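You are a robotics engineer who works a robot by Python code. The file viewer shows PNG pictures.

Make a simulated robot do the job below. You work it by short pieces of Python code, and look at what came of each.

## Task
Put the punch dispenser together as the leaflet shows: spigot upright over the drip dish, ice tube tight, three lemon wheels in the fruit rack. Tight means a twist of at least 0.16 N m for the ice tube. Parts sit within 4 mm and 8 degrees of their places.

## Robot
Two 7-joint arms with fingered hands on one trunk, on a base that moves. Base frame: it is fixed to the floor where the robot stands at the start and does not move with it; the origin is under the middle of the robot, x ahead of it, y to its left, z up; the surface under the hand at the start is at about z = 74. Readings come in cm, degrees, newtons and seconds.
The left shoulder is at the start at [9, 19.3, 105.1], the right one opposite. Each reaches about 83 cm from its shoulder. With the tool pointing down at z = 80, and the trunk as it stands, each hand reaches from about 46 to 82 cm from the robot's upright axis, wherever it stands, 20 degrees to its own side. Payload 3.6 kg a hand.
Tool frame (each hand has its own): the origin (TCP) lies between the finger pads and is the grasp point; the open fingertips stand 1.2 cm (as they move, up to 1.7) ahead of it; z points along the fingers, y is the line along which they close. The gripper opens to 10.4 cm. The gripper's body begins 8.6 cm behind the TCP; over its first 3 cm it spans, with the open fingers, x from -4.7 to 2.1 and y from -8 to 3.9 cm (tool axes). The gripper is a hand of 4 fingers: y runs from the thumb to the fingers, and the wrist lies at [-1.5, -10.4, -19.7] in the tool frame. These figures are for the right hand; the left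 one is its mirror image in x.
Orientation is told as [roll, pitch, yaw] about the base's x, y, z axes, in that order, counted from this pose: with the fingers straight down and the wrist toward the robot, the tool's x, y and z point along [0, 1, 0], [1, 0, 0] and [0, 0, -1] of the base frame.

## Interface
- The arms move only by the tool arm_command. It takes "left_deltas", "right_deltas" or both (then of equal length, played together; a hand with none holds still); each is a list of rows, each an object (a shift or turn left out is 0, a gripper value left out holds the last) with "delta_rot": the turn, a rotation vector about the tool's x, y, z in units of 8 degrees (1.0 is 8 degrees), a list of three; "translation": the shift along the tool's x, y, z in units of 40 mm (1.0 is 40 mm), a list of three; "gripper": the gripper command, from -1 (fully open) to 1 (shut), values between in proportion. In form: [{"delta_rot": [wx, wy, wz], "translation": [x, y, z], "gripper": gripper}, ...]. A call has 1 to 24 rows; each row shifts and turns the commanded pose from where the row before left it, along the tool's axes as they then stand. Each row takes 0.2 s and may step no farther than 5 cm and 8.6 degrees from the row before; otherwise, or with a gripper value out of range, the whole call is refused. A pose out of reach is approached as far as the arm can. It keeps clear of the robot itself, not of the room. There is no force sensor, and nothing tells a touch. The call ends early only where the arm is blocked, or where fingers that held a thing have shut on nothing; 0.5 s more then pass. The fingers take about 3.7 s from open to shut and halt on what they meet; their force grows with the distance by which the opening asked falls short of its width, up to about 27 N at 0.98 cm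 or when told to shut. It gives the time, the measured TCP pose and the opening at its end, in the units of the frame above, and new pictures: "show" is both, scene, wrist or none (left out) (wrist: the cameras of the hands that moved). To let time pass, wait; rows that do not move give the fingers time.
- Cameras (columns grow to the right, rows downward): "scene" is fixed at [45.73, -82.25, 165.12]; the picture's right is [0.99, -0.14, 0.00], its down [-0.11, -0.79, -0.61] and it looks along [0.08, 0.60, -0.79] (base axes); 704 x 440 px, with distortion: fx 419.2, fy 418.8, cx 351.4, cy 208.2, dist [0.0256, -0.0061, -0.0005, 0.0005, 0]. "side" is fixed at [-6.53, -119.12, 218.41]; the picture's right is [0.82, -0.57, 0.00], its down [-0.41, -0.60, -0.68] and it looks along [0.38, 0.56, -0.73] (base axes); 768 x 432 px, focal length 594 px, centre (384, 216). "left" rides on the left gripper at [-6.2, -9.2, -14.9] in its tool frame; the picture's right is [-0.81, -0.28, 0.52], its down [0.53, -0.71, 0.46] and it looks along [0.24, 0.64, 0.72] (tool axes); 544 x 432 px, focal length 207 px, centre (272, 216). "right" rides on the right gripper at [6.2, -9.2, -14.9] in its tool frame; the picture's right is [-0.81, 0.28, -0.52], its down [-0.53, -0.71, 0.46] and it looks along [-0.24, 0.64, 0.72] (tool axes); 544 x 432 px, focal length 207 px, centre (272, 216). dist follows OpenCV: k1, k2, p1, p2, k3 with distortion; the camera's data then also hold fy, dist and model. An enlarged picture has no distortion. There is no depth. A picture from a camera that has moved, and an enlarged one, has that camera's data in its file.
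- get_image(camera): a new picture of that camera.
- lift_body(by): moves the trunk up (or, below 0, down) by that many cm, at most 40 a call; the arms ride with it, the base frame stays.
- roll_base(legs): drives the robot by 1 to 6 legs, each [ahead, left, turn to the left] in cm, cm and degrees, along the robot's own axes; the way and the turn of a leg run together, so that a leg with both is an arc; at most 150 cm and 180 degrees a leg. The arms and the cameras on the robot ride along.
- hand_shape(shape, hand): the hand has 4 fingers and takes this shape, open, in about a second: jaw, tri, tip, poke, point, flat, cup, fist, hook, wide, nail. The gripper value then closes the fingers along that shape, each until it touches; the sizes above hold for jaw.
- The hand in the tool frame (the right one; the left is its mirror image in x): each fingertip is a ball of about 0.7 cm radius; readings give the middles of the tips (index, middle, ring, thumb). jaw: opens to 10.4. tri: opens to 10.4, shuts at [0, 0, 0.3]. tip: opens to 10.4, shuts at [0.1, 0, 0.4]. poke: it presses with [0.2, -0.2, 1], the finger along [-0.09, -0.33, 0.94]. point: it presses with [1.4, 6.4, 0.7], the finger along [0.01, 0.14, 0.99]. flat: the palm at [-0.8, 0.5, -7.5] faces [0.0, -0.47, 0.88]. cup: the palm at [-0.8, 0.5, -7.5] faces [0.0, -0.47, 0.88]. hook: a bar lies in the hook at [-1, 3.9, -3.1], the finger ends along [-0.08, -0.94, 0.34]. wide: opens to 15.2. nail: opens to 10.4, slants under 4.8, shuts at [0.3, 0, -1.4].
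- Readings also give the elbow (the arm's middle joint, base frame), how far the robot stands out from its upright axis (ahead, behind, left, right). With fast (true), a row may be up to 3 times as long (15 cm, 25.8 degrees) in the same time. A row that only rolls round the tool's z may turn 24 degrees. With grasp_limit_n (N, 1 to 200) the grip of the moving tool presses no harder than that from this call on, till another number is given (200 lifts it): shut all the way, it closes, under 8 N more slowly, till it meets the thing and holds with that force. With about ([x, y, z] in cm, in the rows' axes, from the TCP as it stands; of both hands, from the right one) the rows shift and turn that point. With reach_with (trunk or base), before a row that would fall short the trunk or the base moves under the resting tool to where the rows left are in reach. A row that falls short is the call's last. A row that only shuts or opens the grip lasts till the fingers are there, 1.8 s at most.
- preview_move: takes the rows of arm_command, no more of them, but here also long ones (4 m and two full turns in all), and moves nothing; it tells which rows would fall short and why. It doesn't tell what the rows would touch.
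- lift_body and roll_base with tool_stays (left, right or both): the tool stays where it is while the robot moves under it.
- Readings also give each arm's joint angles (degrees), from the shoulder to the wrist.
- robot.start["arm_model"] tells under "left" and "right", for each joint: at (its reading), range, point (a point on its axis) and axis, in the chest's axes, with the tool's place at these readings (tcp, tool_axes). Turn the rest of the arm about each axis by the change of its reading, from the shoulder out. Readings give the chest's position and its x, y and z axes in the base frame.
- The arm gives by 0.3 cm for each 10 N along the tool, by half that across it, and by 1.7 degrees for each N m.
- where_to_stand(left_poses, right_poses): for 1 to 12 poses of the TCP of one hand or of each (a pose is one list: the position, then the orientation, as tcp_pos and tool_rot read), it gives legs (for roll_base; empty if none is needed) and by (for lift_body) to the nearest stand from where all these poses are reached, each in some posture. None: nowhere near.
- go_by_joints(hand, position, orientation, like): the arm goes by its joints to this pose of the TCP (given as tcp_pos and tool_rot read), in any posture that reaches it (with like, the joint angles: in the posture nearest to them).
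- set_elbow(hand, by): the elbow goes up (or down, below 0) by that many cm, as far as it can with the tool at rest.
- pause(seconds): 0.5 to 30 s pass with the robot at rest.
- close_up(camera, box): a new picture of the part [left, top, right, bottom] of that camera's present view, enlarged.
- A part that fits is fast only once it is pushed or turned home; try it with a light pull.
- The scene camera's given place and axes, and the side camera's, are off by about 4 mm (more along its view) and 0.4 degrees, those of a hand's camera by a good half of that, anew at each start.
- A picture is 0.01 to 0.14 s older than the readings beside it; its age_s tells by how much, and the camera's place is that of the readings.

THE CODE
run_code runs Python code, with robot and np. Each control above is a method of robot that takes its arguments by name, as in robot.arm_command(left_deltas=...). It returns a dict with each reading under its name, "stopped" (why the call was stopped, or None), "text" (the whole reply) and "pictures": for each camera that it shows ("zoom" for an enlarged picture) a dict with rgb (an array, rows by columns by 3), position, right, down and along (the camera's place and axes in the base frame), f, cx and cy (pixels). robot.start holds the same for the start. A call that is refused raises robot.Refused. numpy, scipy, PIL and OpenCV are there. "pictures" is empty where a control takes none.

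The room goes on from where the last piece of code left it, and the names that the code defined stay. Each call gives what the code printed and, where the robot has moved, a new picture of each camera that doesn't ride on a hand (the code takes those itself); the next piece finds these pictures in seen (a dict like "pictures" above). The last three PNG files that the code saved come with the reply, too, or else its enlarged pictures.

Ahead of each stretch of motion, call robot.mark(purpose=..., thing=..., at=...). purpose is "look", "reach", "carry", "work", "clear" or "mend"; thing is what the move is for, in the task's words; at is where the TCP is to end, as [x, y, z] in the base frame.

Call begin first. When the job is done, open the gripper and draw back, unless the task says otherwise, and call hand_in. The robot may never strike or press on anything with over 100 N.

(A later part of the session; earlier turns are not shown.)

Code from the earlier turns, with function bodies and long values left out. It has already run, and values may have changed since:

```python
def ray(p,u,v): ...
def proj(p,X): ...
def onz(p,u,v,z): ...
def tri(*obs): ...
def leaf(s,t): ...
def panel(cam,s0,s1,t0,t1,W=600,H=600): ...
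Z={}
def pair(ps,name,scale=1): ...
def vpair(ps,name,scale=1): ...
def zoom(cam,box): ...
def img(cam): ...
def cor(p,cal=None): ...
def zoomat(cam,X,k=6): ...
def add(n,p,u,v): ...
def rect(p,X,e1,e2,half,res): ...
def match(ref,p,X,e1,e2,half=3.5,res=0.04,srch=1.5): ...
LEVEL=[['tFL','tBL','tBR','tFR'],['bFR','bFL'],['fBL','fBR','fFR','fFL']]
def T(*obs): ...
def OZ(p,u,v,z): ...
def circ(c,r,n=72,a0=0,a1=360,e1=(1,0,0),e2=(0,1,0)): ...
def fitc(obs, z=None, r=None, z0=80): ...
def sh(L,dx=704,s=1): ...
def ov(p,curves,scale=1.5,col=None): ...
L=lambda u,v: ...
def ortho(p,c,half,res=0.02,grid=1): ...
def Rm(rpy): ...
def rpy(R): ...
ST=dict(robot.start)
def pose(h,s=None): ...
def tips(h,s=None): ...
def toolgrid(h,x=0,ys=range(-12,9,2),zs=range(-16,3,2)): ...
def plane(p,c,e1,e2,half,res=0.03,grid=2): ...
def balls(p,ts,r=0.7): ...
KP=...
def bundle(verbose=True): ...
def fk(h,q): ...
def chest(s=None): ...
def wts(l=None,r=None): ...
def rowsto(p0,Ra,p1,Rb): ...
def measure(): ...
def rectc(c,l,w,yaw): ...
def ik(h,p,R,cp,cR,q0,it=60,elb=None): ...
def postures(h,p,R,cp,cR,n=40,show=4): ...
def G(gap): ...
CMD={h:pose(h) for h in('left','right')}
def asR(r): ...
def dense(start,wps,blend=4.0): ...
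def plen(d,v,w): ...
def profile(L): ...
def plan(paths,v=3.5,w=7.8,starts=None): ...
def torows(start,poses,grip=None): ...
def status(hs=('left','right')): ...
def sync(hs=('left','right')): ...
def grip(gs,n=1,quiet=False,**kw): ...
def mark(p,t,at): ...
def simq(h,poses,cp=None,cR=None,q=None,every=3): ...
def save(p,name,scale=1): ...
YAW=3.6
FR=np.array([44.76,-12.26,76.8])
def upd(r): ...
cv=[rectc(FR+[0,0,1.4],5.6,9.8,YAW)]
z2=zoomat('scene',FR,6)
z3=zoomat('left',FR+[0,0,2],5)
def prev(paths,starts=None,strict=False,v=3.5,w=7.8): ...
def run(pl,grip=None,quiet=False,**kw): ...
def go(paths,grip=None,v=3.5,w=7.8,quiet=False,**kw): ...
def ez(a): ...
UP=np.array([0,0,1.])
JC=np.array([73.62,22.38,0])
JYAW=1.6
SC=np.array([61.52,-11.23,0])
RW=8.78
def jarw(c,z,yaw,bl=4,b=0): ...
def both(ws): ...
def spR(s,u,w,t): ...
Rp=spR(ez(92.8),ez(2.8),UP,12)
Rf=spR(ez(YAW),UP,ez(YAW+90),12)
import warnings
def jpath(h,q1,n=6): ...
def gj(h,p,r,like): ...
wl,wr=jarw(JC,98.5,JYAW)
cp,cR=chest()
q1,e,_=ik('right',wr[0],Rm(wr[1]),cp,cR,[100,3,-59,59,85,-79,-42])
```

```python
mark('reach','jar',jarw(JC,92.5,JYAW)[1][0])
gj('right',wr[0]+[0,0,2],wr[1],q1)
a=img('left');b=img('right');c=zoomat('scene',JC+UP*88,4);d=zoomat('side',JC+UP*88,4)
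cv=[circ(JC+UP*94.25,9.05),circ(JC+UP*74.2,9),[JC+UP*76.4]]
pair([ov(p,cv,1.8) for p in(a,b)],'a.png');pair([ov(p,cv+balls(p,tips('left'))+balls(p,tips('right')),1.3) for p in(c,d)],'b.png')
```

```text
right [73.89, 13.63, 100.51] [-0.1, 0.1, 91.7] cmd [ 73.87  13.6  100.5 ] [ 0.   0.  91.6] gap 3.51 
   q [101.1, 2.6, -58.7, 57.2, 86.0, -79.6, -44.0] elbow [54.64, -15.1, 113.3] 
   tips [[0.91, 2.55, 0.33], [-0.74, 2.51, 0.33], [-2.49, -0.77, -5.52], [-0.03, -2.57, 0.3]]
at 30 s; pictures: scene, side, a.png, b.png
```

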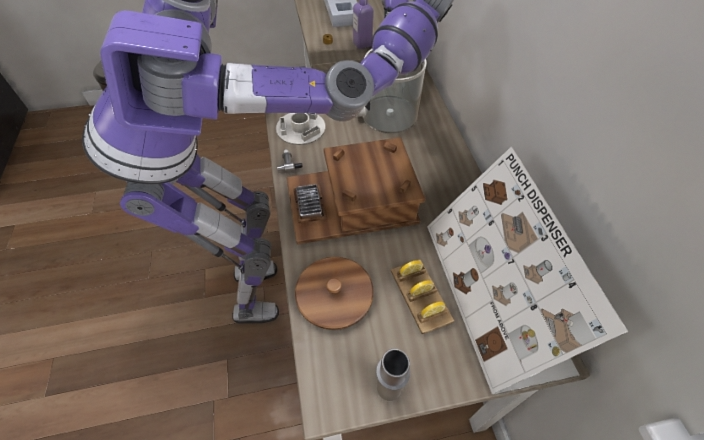

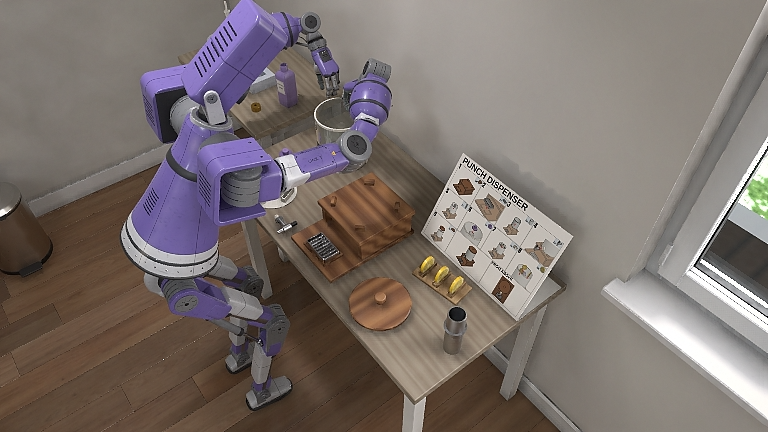

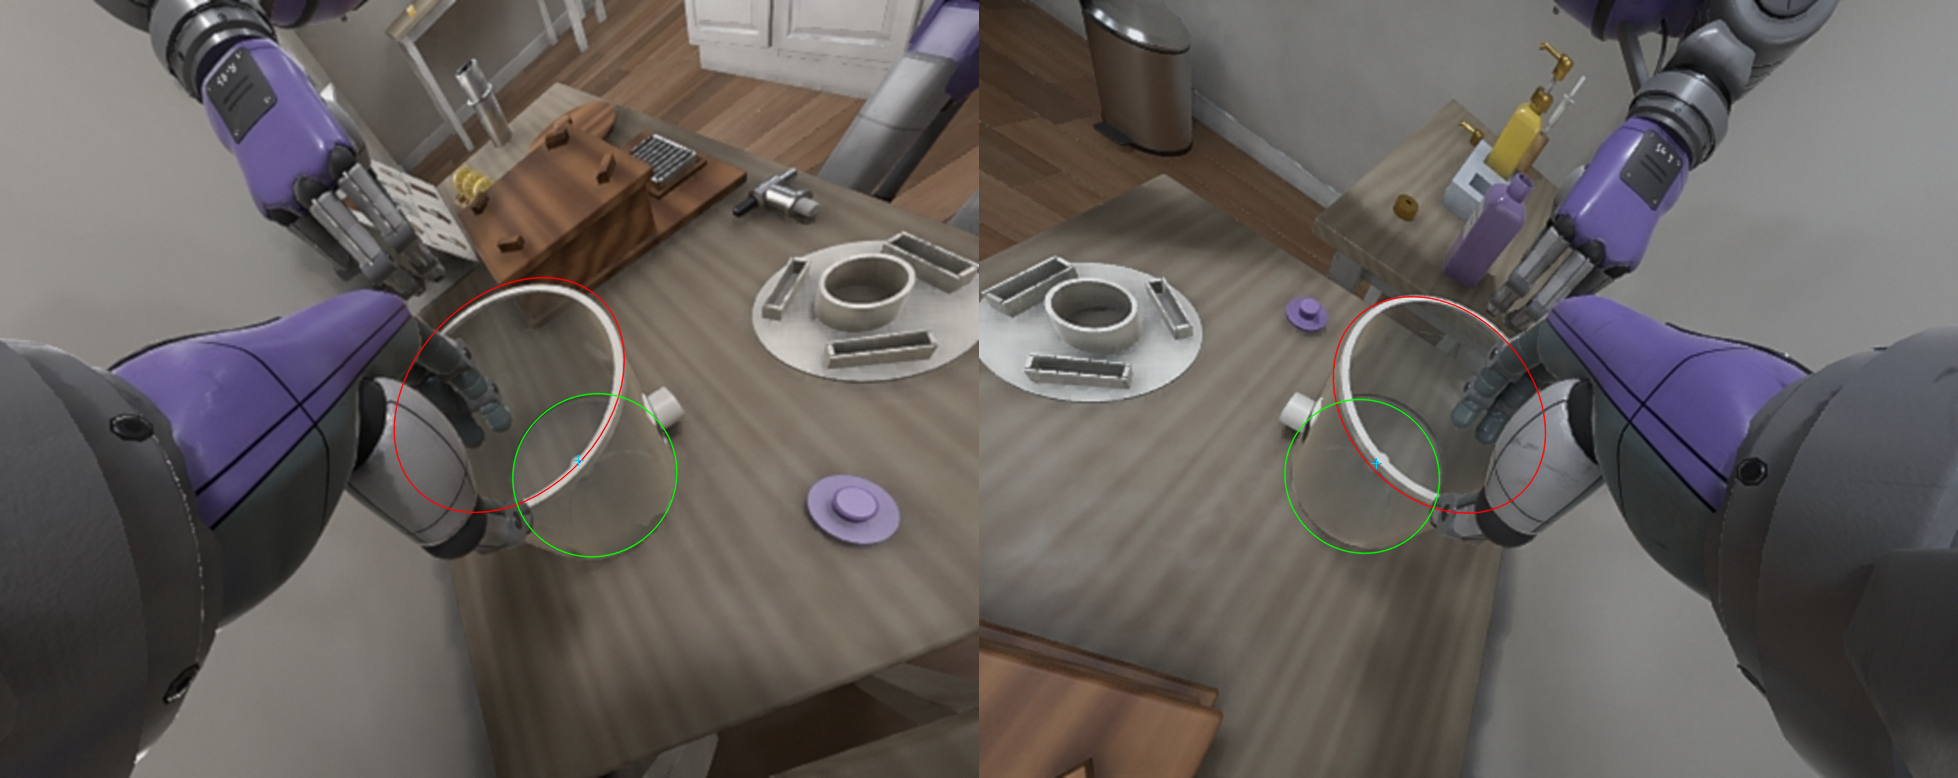

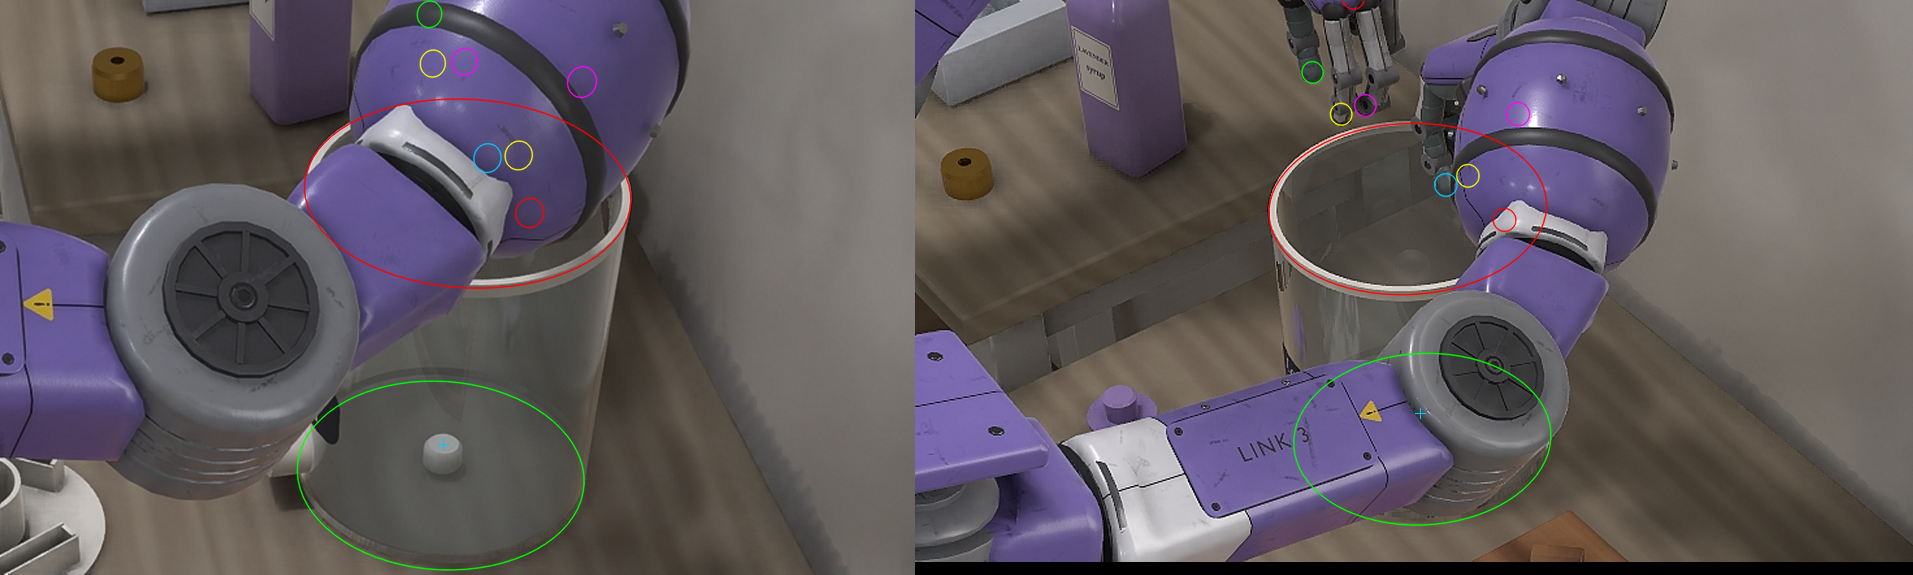

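```python
V={}
for h in('left','right'):
    V[h,'cap']=zoomat(h,[56.77,34.78,76.5],6);V[h,'rack']=zoomat(h,[44.4,20.3,77],3.8);V[h,'jar']=zoomat(h,JC+[-3,0,86],2.4);V[h,'boss']=zoomat(h,[63.5,22,77.6],6)
V['left','stand']=zoomat('left',[55,-5,82],3);V['left','spig']=zoomat('left',[39.7,5.5,75.5],6);V['side','spig']=zoomat('side',[39.7,5.5,75.5],6)
pair([V['left','cap'],V['right','cap'],V['left','stand']],'a.png',1.2);pair([V['left','rack'],V['right','rack']],'b.png',1.8);pair([V['left','jar'],V['right','jar']],'c.png',1.8)
```

```text
at 30 s; pictures: a.png, b.png, c.png
```

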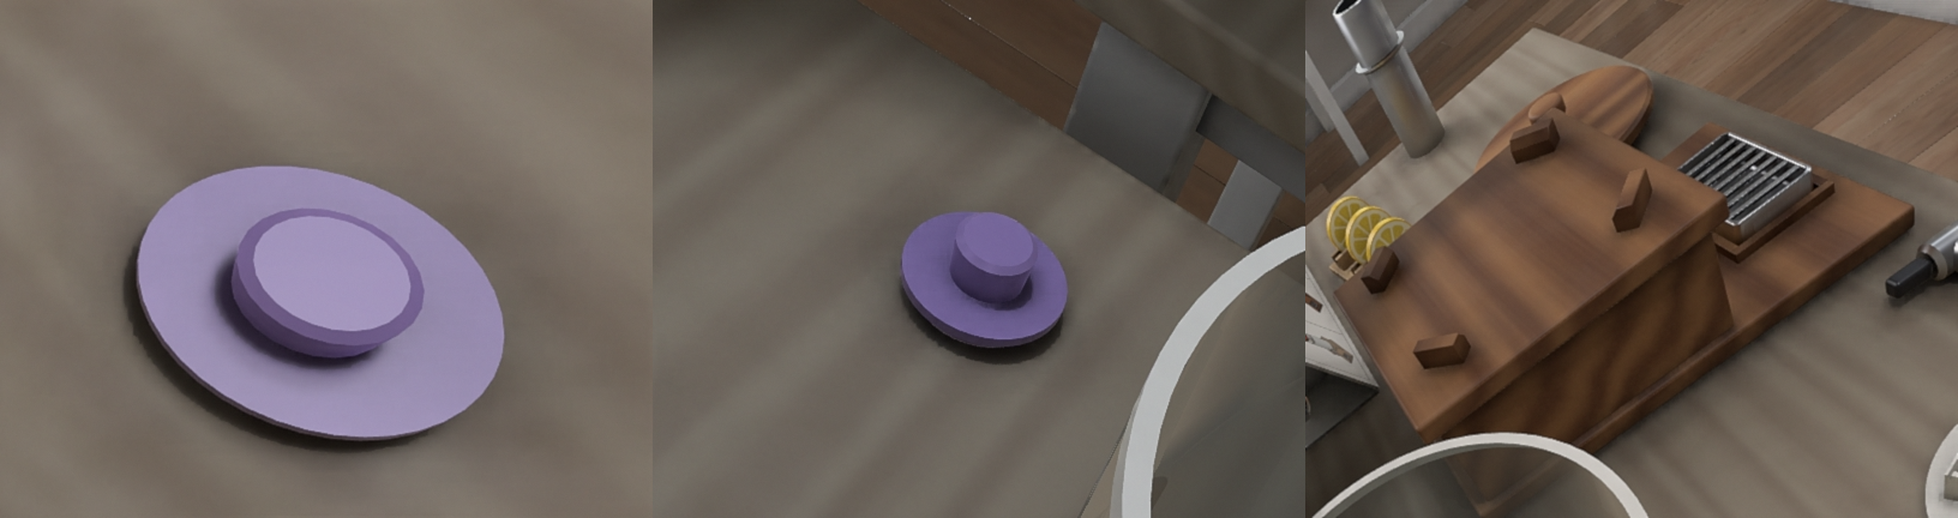

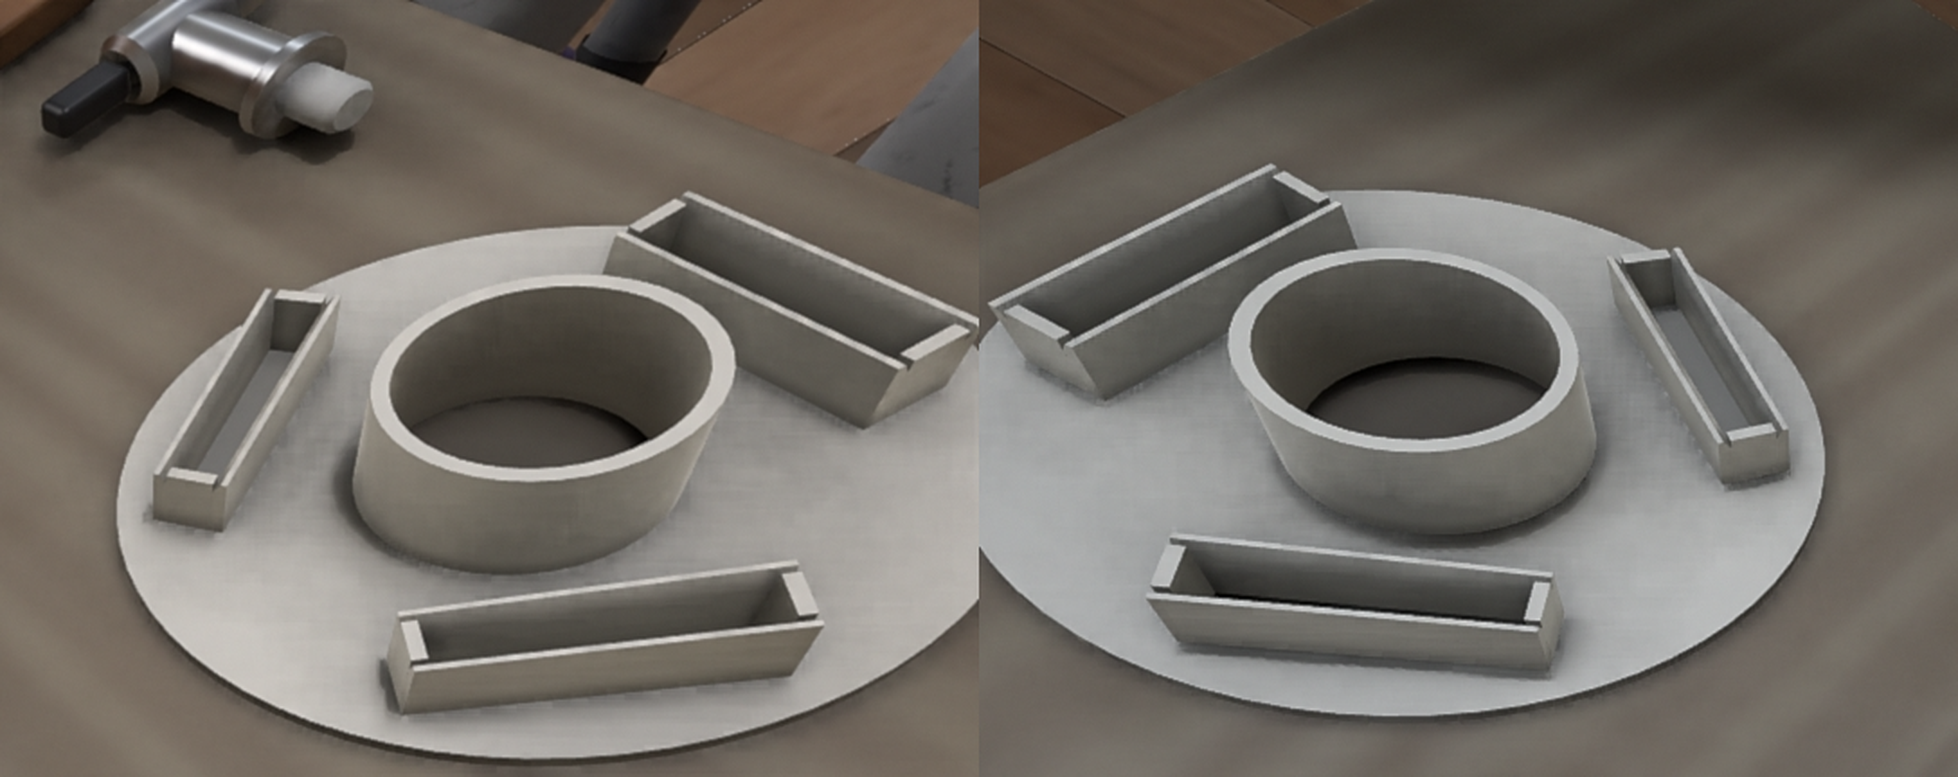

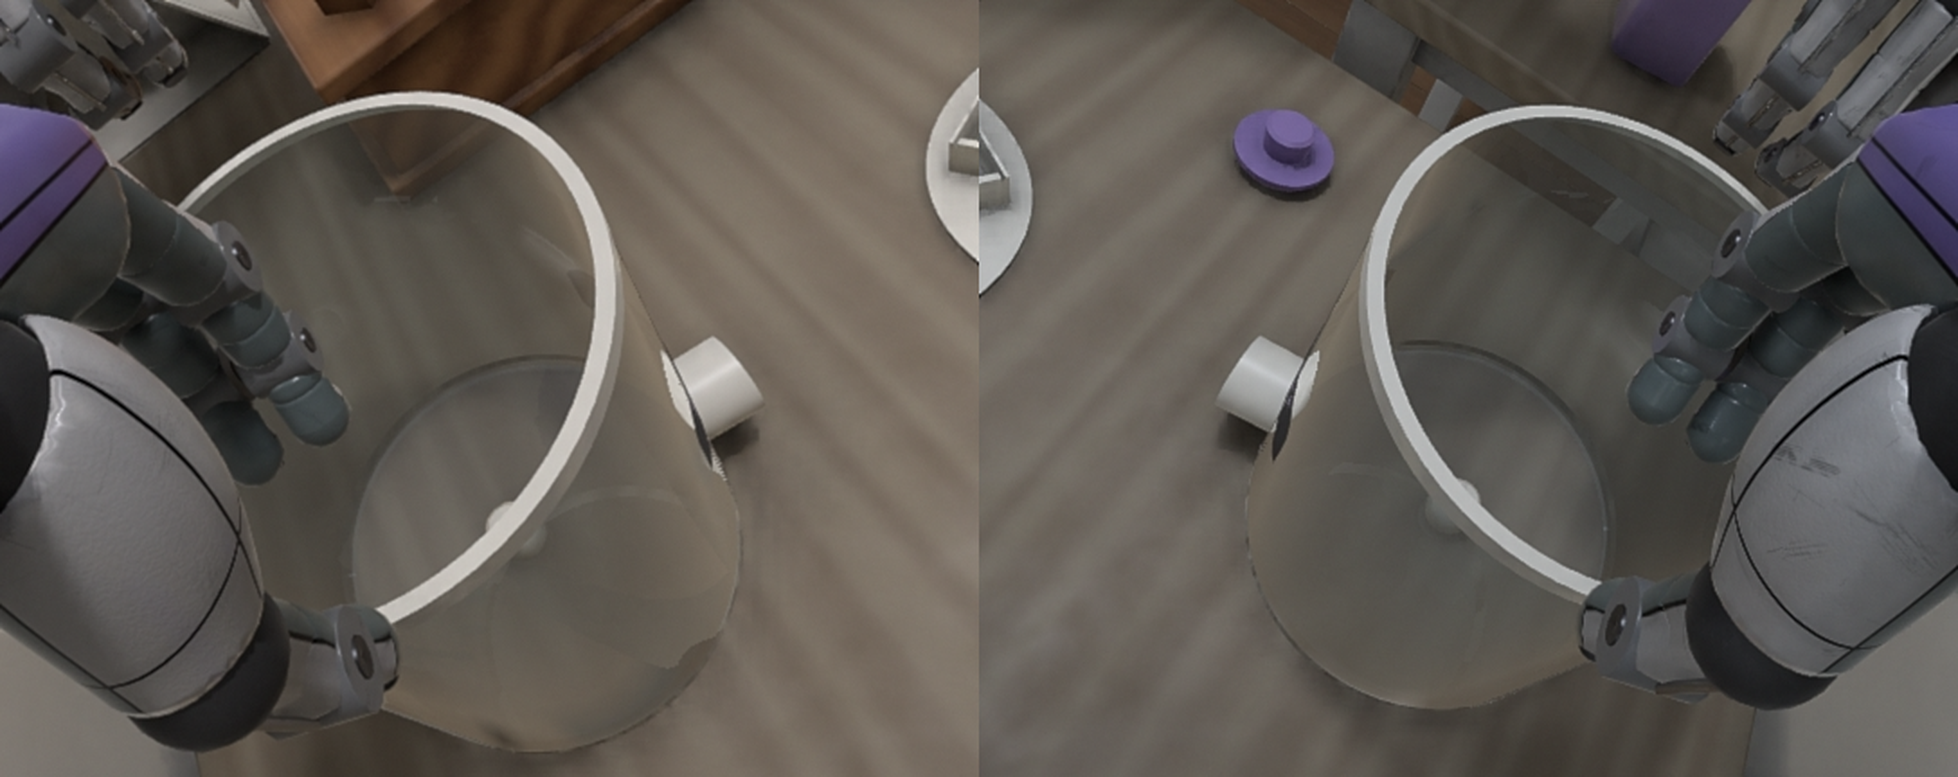

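```python
add('capt',V['left','cap'],331/1.2,273/1.2);add('capt',V['right','cap'],342/1.2,239/1.2);add('capt',Z['cap'][0],345,194);add('capt',Z['cap'][1],380,186)
RK=dict(Aor=((688,192),(990,303),(237,261)),Air=((616,235),(1072,350),(268,258)),Ail=((900,370),(1341,207),(258,178)),
 Bib=((400,613),(1719,445),(446,166)),Bob=((412,671),(1788,429),(456,149)),Bif=((797,562),(1607,258),(337,138)),Bof=((824,627),(1679,248),(348,123)),
 Cof=((266,289),(1146,599),(374,296)),Cif=((340,296),(1172,535),(359,280)),Cob=((153,478),(1537,632),(472,245)),Cib=((223,487),(1554,573),(455,230)))
for n,(l,r,s) in RK.items():
    add(n,V['left','rack'],l[0]/1.8,l[1]/1.8);add(n,V['right','rack'],(r[0]-979)/1.8,r[1]/1.8);add(n,Z['rack'][0],*s)
LEVEL.append(list(RK))
for n,uv in dict(tBL=(1419,432),tFL=(1727,196),tBR=(1333,291),bFL=(1914,208)).items(): add(n,V['left','stand'],(uv[0]-1305.6)/1.2,uv[1]/1.2)
tl,tr=tips('left'),tips('right')
KP+=[(V['left','jar'],319/1.8,414/1.8,tl[0]),(V['left','jar'],250/1.8,454/1.8,tl[1]),(V['right','jar'],(1659-979)/1.8,396/1.8,tr[0]),(V['right','jar'],(1717-979)/1.8,434/1.8,tr[1])]
P=bundle();M=measure()
jr=fitc([(V['left','jar'],sh([(178,206),(300,116),(415,92),(530,121),(606,225),(616,290),(590,415),(530,520),(440,595)],0,1.8)),(V['right','jar'],sh([(1765,207),(1660,128),(1560,105),(1450,135),(1372,230),(1366,280),(1390,400),(1460,510),(1560,587)],979,1.8))],z0=94)
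ji=fitc([(V['left','jar'],sh([(188,213),(415,105),(525,136),(595,280),(570,410),(510,505),(380,608)],0,1.8)),(V['right','jar'],sh([(1757,215),(1560,117),(1450,153),(1385,280),(1410,400),(1480,503),(1598,580)],979,1.8))],z0=94)
```

```text
56.66428740600834 {'scene': array([ 0.17,  0.38, -0.25,  0.05,  0.27,  0.19]), 'right': array([-0.05,  0.  , -0.54, -0.22,  0.31,  0.15]), 'left': array([-0.16, -0.06,  0.33,  0.23, -0.02,  0.01]), 'side': array([ 0.03, -0.28, -1.04, -0.19,  0.21,  0.06])}
tFL [50.11 -0.85 84.88] [0.17 0.15 0.11 0.04 0.1 ]
tBL [71.57  0.49 84.88] [0.01 0.05 0.13 0.04 0.05]
tBR [ 72.86 -21.74  84.9 ] [0.08 0.09 0.06 0.14 0.09]
tFR [ 51.41 -23.01  84.89] [0.11 0.11 0.04]
bFR [ 40.63 -23.5   75.52] [0.05 0.07 0.05]
bFL [39.1  -1.54 75.52] [0.12 0.11 0.04 0.07]
fBL [47.96 -6.51 76.73] [0.04 0.01 0.04]
fBR [ 48.5  -17.67  76.73] [0.07 0.01 0.1  0.06]
fFR [ 41.48 -18.09  76.73] [0.11 0.11]
fFL [40.7  -6.96 76.73] [0.02 0.02]
stud [73.69 22.39 76.12] [0.05 0.05 0.01]
hole [62.71 22.18 77.27] [0.05 0.05]
rackc [44.41 20.54 78.21] [0.08 0.06 0.12]
capt [56.9  35.22 77.  ] [0.04 0.09 0.01 0.06]
Aor [38.27 17.52 76.36] [0.05 0.06 0.03]
Air [39.88 17.54 76.36] [0.03 0.02 0.02]
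Ail [39.71 23.77 76.36] [0.06 0.02 0.09]
Bib [49.53 23.47 76.36] [0.06 0.04 0.1 ]
Bob [50.29 24.82 76.36] [0.02 0.09 0.07]
Bif [44.03 26.44 76.37] [0.05 0.   0.05]
Bof [44.78 27.81 76.36] [0.08 0.09 0.07]
Cof [45.15 13.78 76.36] [0.04 0.03 0.07]
Cif [44.35 15.13 76.36] [0.01 0.02 0.03]
Cob [50.47 17.04 76.36] [0.06 0.03 0.02]
Cib [49.67 18.37 76.36] [0.04 0.08 0.06]
[82.41 -6.14 76.65] [0.31 0.38 0.1 ]
[87.96 -7.77 76.41] [0.38 0.3  0.2 ]
[ 84.75 -17.25  76.3 ] [0.05 0.05]
[ 79.34 -15.39  76.3 ] [0.12 0.14 0.06]
circle [73.84 22.66 94.07  9.08] rms 0.087
circle [ 56.92 -60.82  90.32   2.19] rms 0.003
[ 48.29 -38.33  78.56] [0.01 0.01]
[56.87 35.13 77.03] [0.02 0.02]
circle [73.97 22.8  94.12  9.13] rms 0.077
circle [73.85 22.79 94.03  8.52] rms 0.064
at 30 s; pictures: none, as the robot has not moved
```

```python
JC=np.array([73.8,22.68,0]);JYAW=1.2;RW=8.8
wl,wr=jarw(JC,92.2,JYAW)
go({'left':[wl],'right':[wr]},v=2.5,quiet=True)
grip({'left':1,'right':1},grasp_limit_n=200)
a=zoomat('left',JC+[-3,0,88],1.8);b=zoomat('right',JC+[-3,0,88],1.8);d=zoomat('side',JC+UP*94,5)
cv=[circ(JC+UP*94.08,9.1),circ(JC+UP*74.1,9),[JC+UP*76.2],circ(JC+UP*77.3-11*ez(JYAW),1.6,e1=UP,e2=ez(JYAW+90))]
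pair([ov(p,cv,1.8) for p in(a,b)],'a.png');pair([ov(p,cv+balls(p,tips('left'))+balls(p,tips('right')),1.5) for p in(d,)],'b.png')
```

```text
5 rows: ['every row is in reach']
left [73.61, 31.42, 92.12] [-0.3, -0.1, -88.9] cmd [73.62 31.48 92.2 ] [  0.    0.  -88.8] gap 0.0 
   q [101.5, 47.9, -79.6, 57.0, 119.5, -80.1, -85.1] elbow [46.34, 43.54, 114.91] 
   tips [[-0.95, 0.48, 0.36], [0.83, 0.62, 0.35], [2.5, -0.62, -6.03], [-0.09, -0.75, 0.19]]
right [73.93, 13.93, 92.13] [0.2, -0.2, 91.1] cmd [73.98 13.88 92.2 ] [ 0.   0.  91.2] gap 0.0 
   q [93.3, 1.7, -60.2, 54.1, 82.5, -73.1, -49.4] elbow [53.23, -15.12, 109.5] 
   tips [[0.81, 0.71, 0.41], [-0.91, 0.69, 0.4], [-2.49, -0.66, -6.05], [-0.01, -0.59, 0.23]]
at 33 s; pictures: scene, side, a.png, b.png
```

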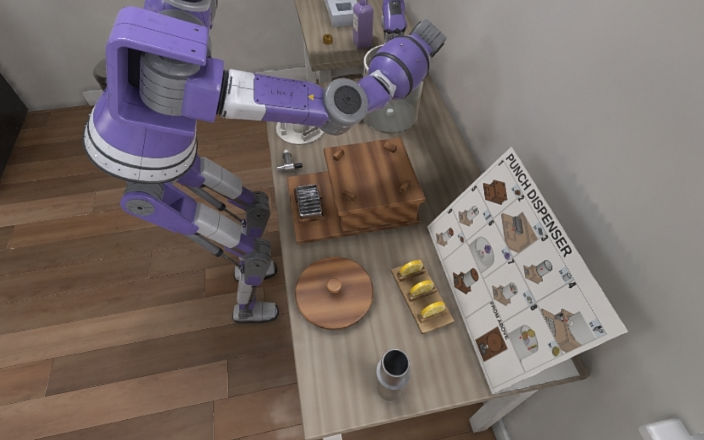

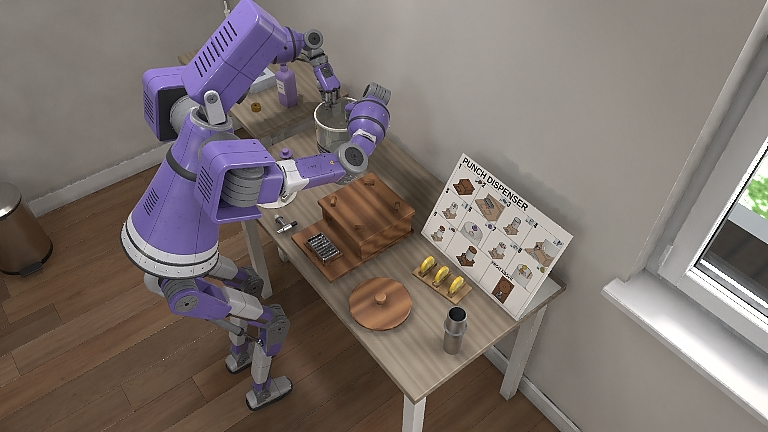

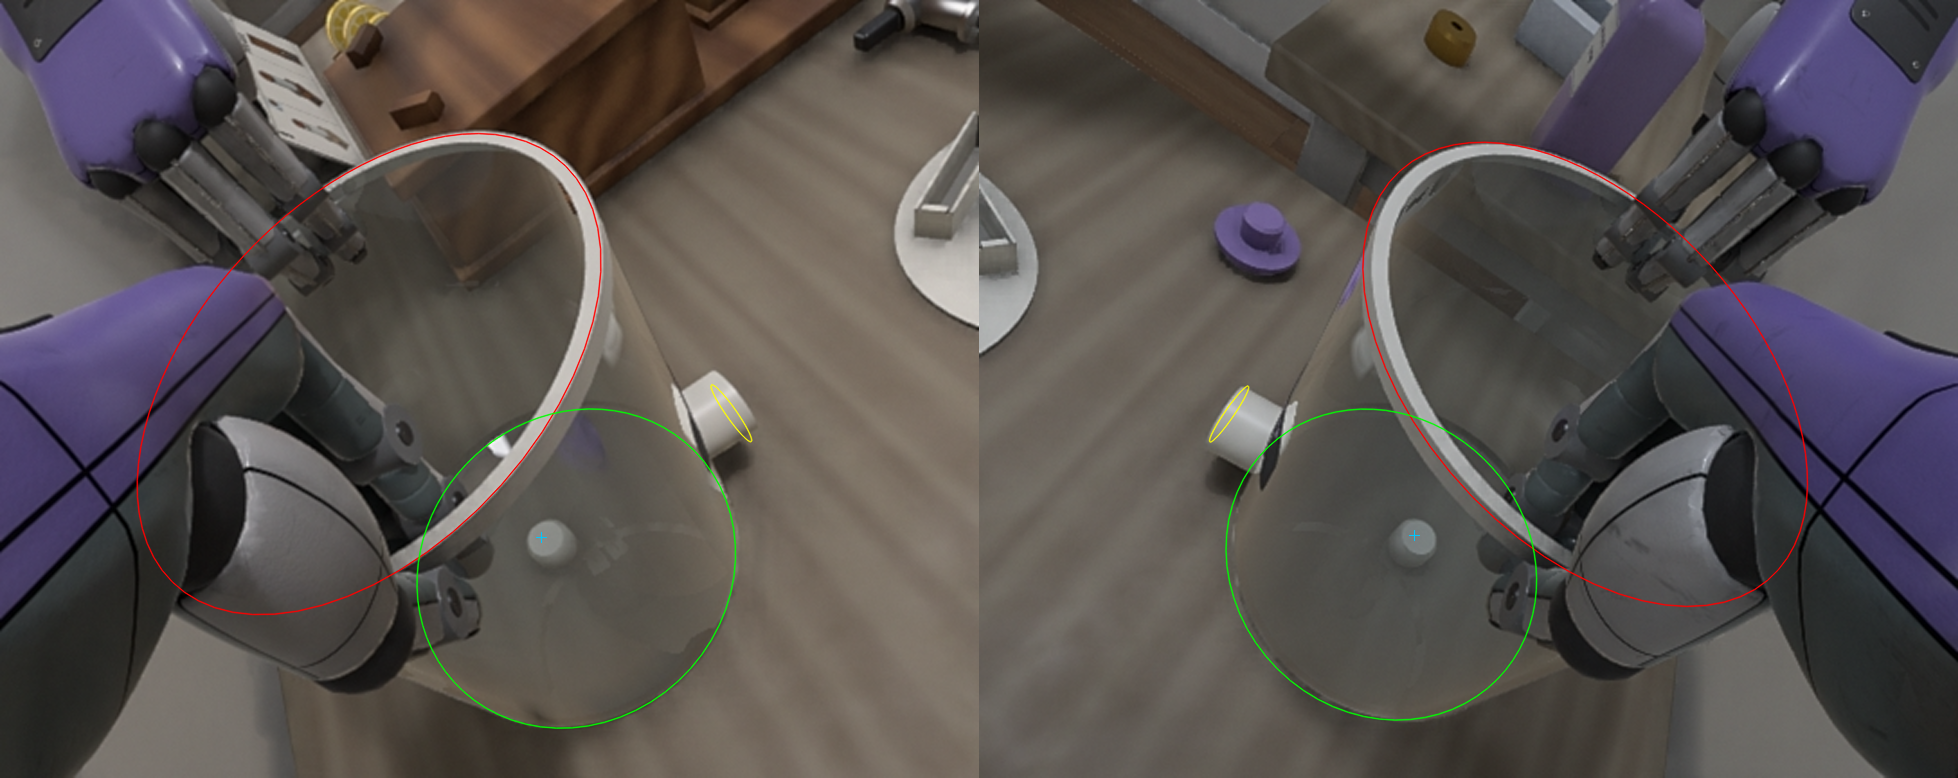

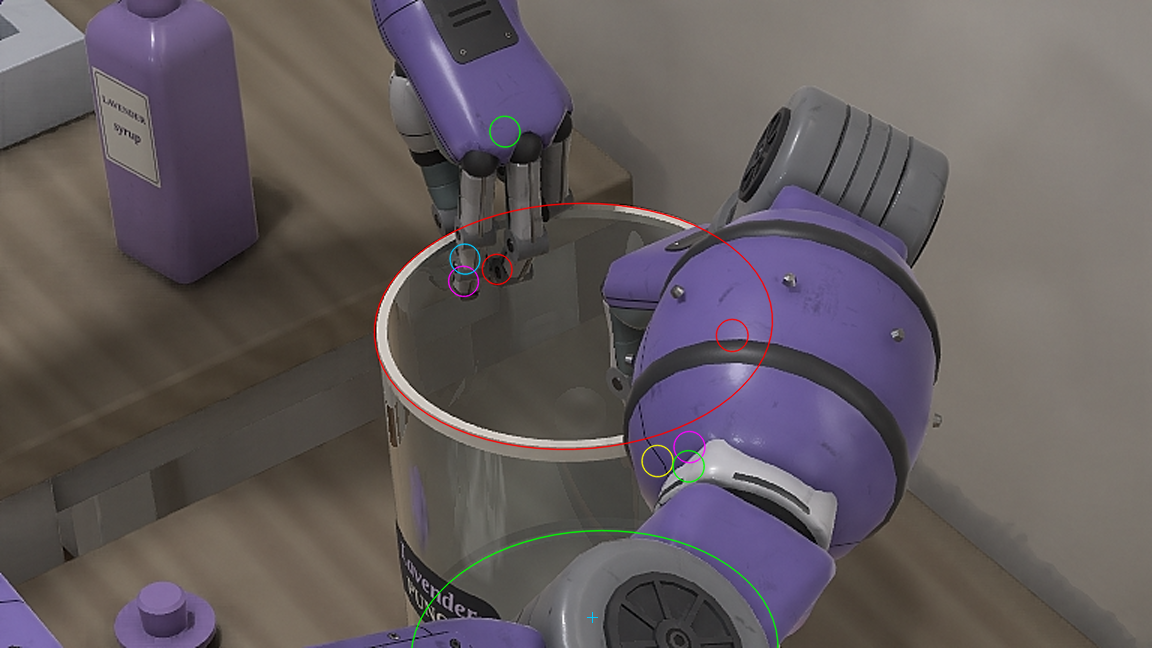

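```python
mark('carry','jar',jarw(SC,103,YAW)[1][0])
a0,b0=a,b
wl,wr=jarw(JC,94.4,JYAW)
go({'left':[wl],'right':[wr]},v=1.0)
a=zoomat('left',JC+[-3,0,90],1.8);b=zoomat('right',JC+[-3,0,90],1.8);d=zoomat('side',JC+UP*94,5)
def jarcv(c,zb,yaw): return [circ(c+UP*(zb+20),9.1),circ(c+UP*zb,9),[c+UP*(zb+2.1)],circ(c+UP*(zb+3.2)-11*ez(yaw),1.6,e1=UP,e2=ez(yaw+90))]
cv=jarcv(JC,74.1+ST['left_tcp_pos'][2]-92.12,JYAW)
pair([ov(p,cv,1.8) for p in(a,b)],'a.png');pair([ov(p,cv,1.5) for p in(d,)],'b.png')
```

```text
4 rows: ['every row is in reach']
left [73.6, 31.49, 94.19] [-0.4, -0.1, -88.9] cmd [73.62 31.48 94.4 ] [  0.    0.  -88.8] gap 0.0 
   q [103.2, 48.5, -78.7, 58.1, 119.0, -82.1, -83.3] elbow [46.37, 43.75, 115.43] 
   tips [[-0.84, 0.53, 0.43], [0.84, 0.66, 0.42], [2.55, -0.51, -6.49], [0.04, -0.66, 0.24]]
right [73.96, 13.98, 94.21] [0.2, -0.2, 91.1] cmd [73.98 13.88 94.4 ] [ 0.   0.  91.2] gap 0.0 
   q [94.9, 1.9, -59.4, 55.3, 82.7, -74.9, -47.7] elbow [53.72, -15.11, 109.99] 
   tips [[0.81, 0.71, 0.41], [-0.91, 0.69, 0.4], [-2.54, -0.54, -6.52], [-0.01, -0.59, 0.23]]
at 35 s; pictures: scene, side, a.png, b.png
```

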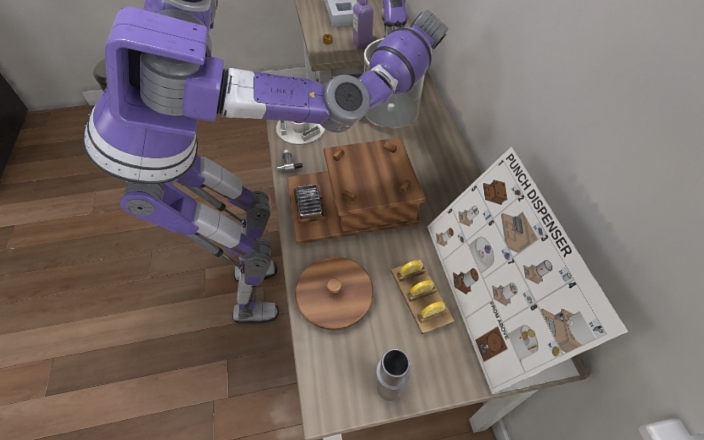

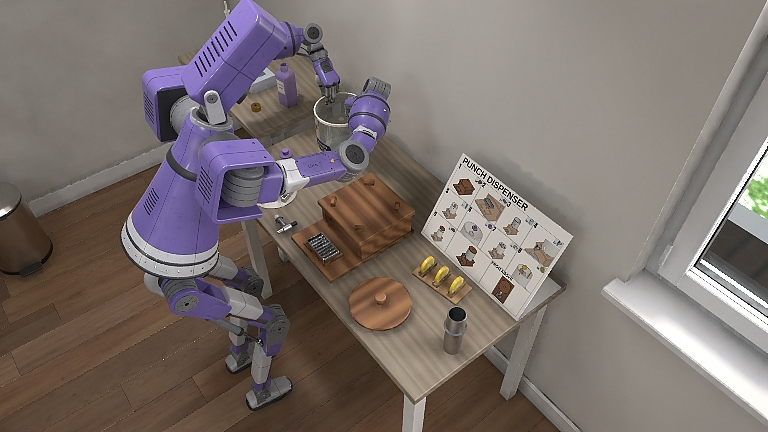

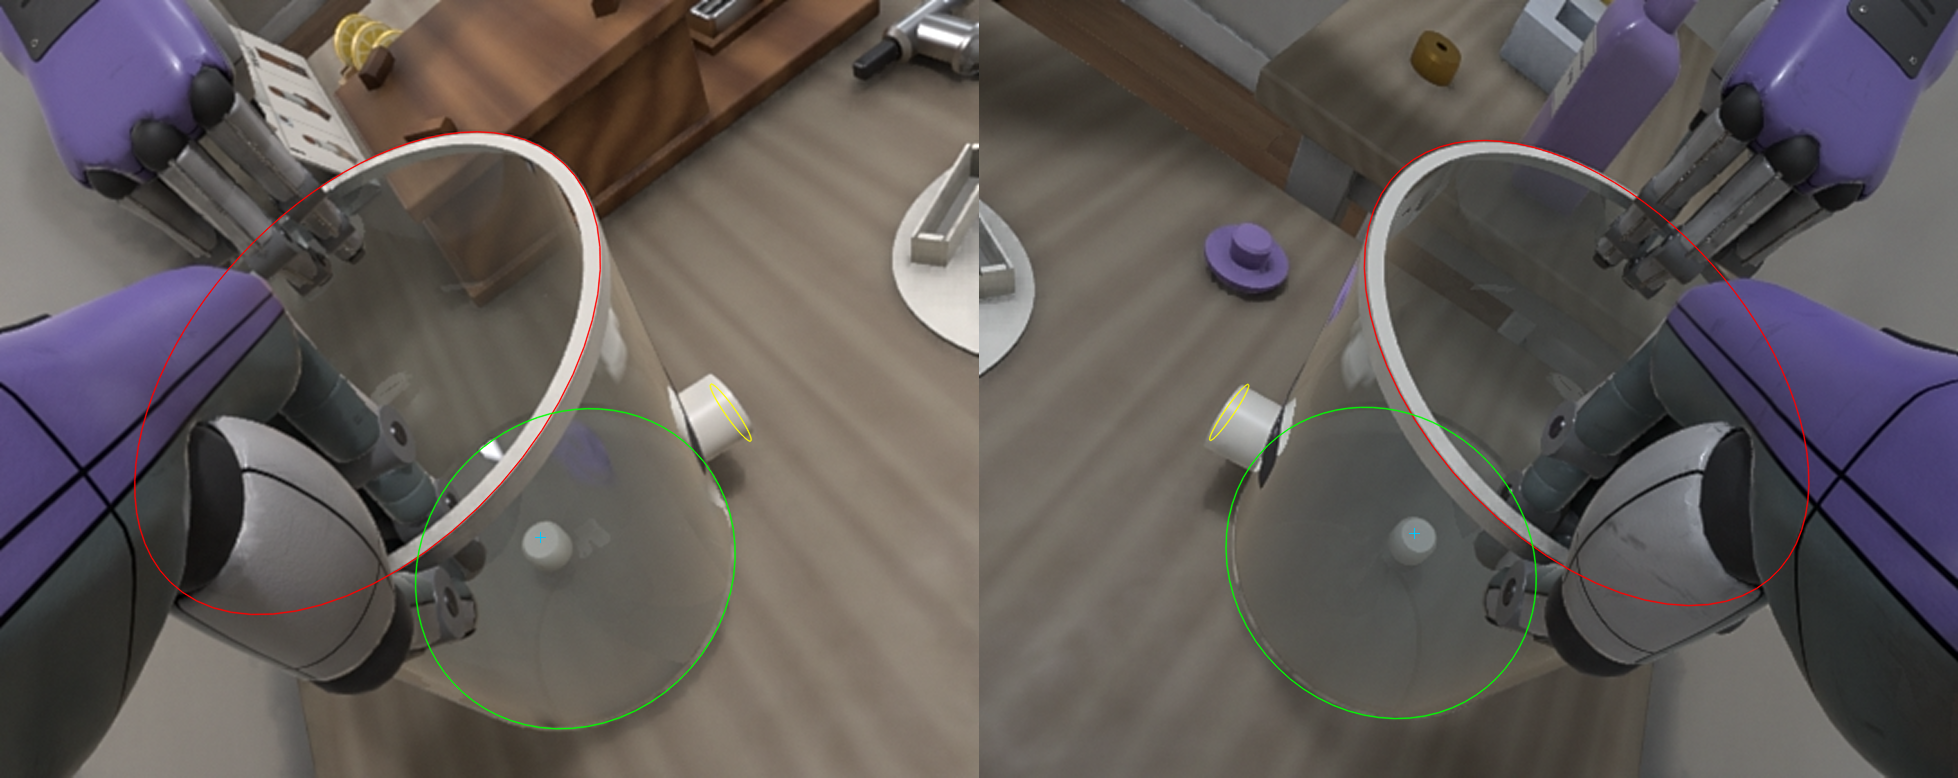

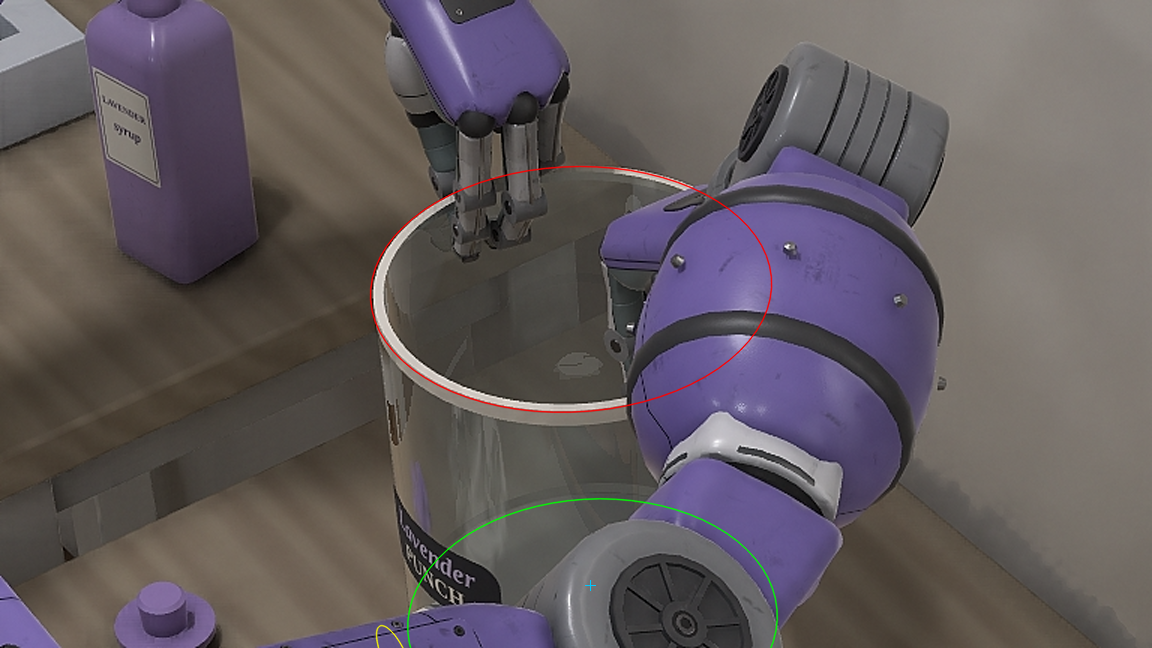

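```python
def jarplan(cur,wps,v=3.0):
    pl=plan({'j':wps},v,starts={'j':cur})['j'];out={'left':[],'right':[]}
    for p,R in pl:
        l,r=jarw(p*[1,1,0],p[2],rpy(R)[2]);out['left'].append((l[0],Rm(l[1])));out['right'].append((r[0],Rm(r[1])))
    idx=sorted(set(np.linspace(0,len(pl)-1,min(24,len(pl))).round().astype(int)))
    t=robot.preview_move(**{h+'_deltas':torows(CMD[h],[out[h][i] for i in idx]) for h in out})['text']
    print(len(pl),t.split('\n')[0]);assert 'fall short' not in t
    return out
SC=np.array([61.5,-11.27,0])
pl=jarplan((JC+UP*94.4,Rm([0,0,JYAW])),[(JC+UP*106.8,[0,0,JYAW],6),(SC+UP*106.8,[0,0,YAW-0.5],3),(SC+UP*104.8,[0,0,YAW-0.5])],v=2.6)
run(pl)
def jarlook():
    c=(pose('left')[0]+pose('right')[0])/2;zb=c[2]-18.02;c=c*[1,1,0];print(c,zb)
    ps=[zoomat('left',SC+[-2,0,86],3.2),zoomat('right',SC+[-2,0,86],3.2),zoomat('scene',SC+UP*87,4.5),zoomat('side',SC+UP*87,4.5)]
    cv=jarcv(c,zb,YAW)[1:]+[circ(SC+UP*84.9,9.2),np.array([P[n] for n in LEVEL[0]+['tFL']])]
    pair([ov(p,cv,1.8) for p in ps[:2]],'a.png');pair([ov(p,cv,1.3) for p in ps[2:]],'b.png');return ps
ps=jarlook()
```

```text
20 every row is in reach
left [61.16, -2.57, 104.65] [-0.2, 0.0, -86.9] cmd [ 61.02  -2.48 104.8 ] [  0.    0.  -86.9] gap 0.0 
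   q [117.9, 29.5, -84.7, 105.3, 101.5, -59.4, -12.5] elbow [52.29, 34.84, 121.29] 
   tips [[-0.93, 0.47, 0.44], [0.97, 0.58, 0.45], [2.48, -0.4, -6.59], [-0.02, -0.81, 0.2]]
right [61.94, -19.88, 104.72] [0.2, -0.2, 93.0] cmd [ 61.98 -20.06 104.8 ] [ 0.   0.  93.1] gap 0.0 
   q [84.0, 58.2, -38.6, 100.5, 109.3, -94.7, -52.2] elbow [40.43, -41.92, 112.68] 
   tips [[1.05, 0.63, 0.44], [-0.9, 0.62, 0.3], [-2.44, -0.38, -6.55], [0.0, -0.7, 0.19]]
[ 61.55 -11.22   0.  ] 86.665
at 39 s; pictures: scene, side, a.png, b.png
```

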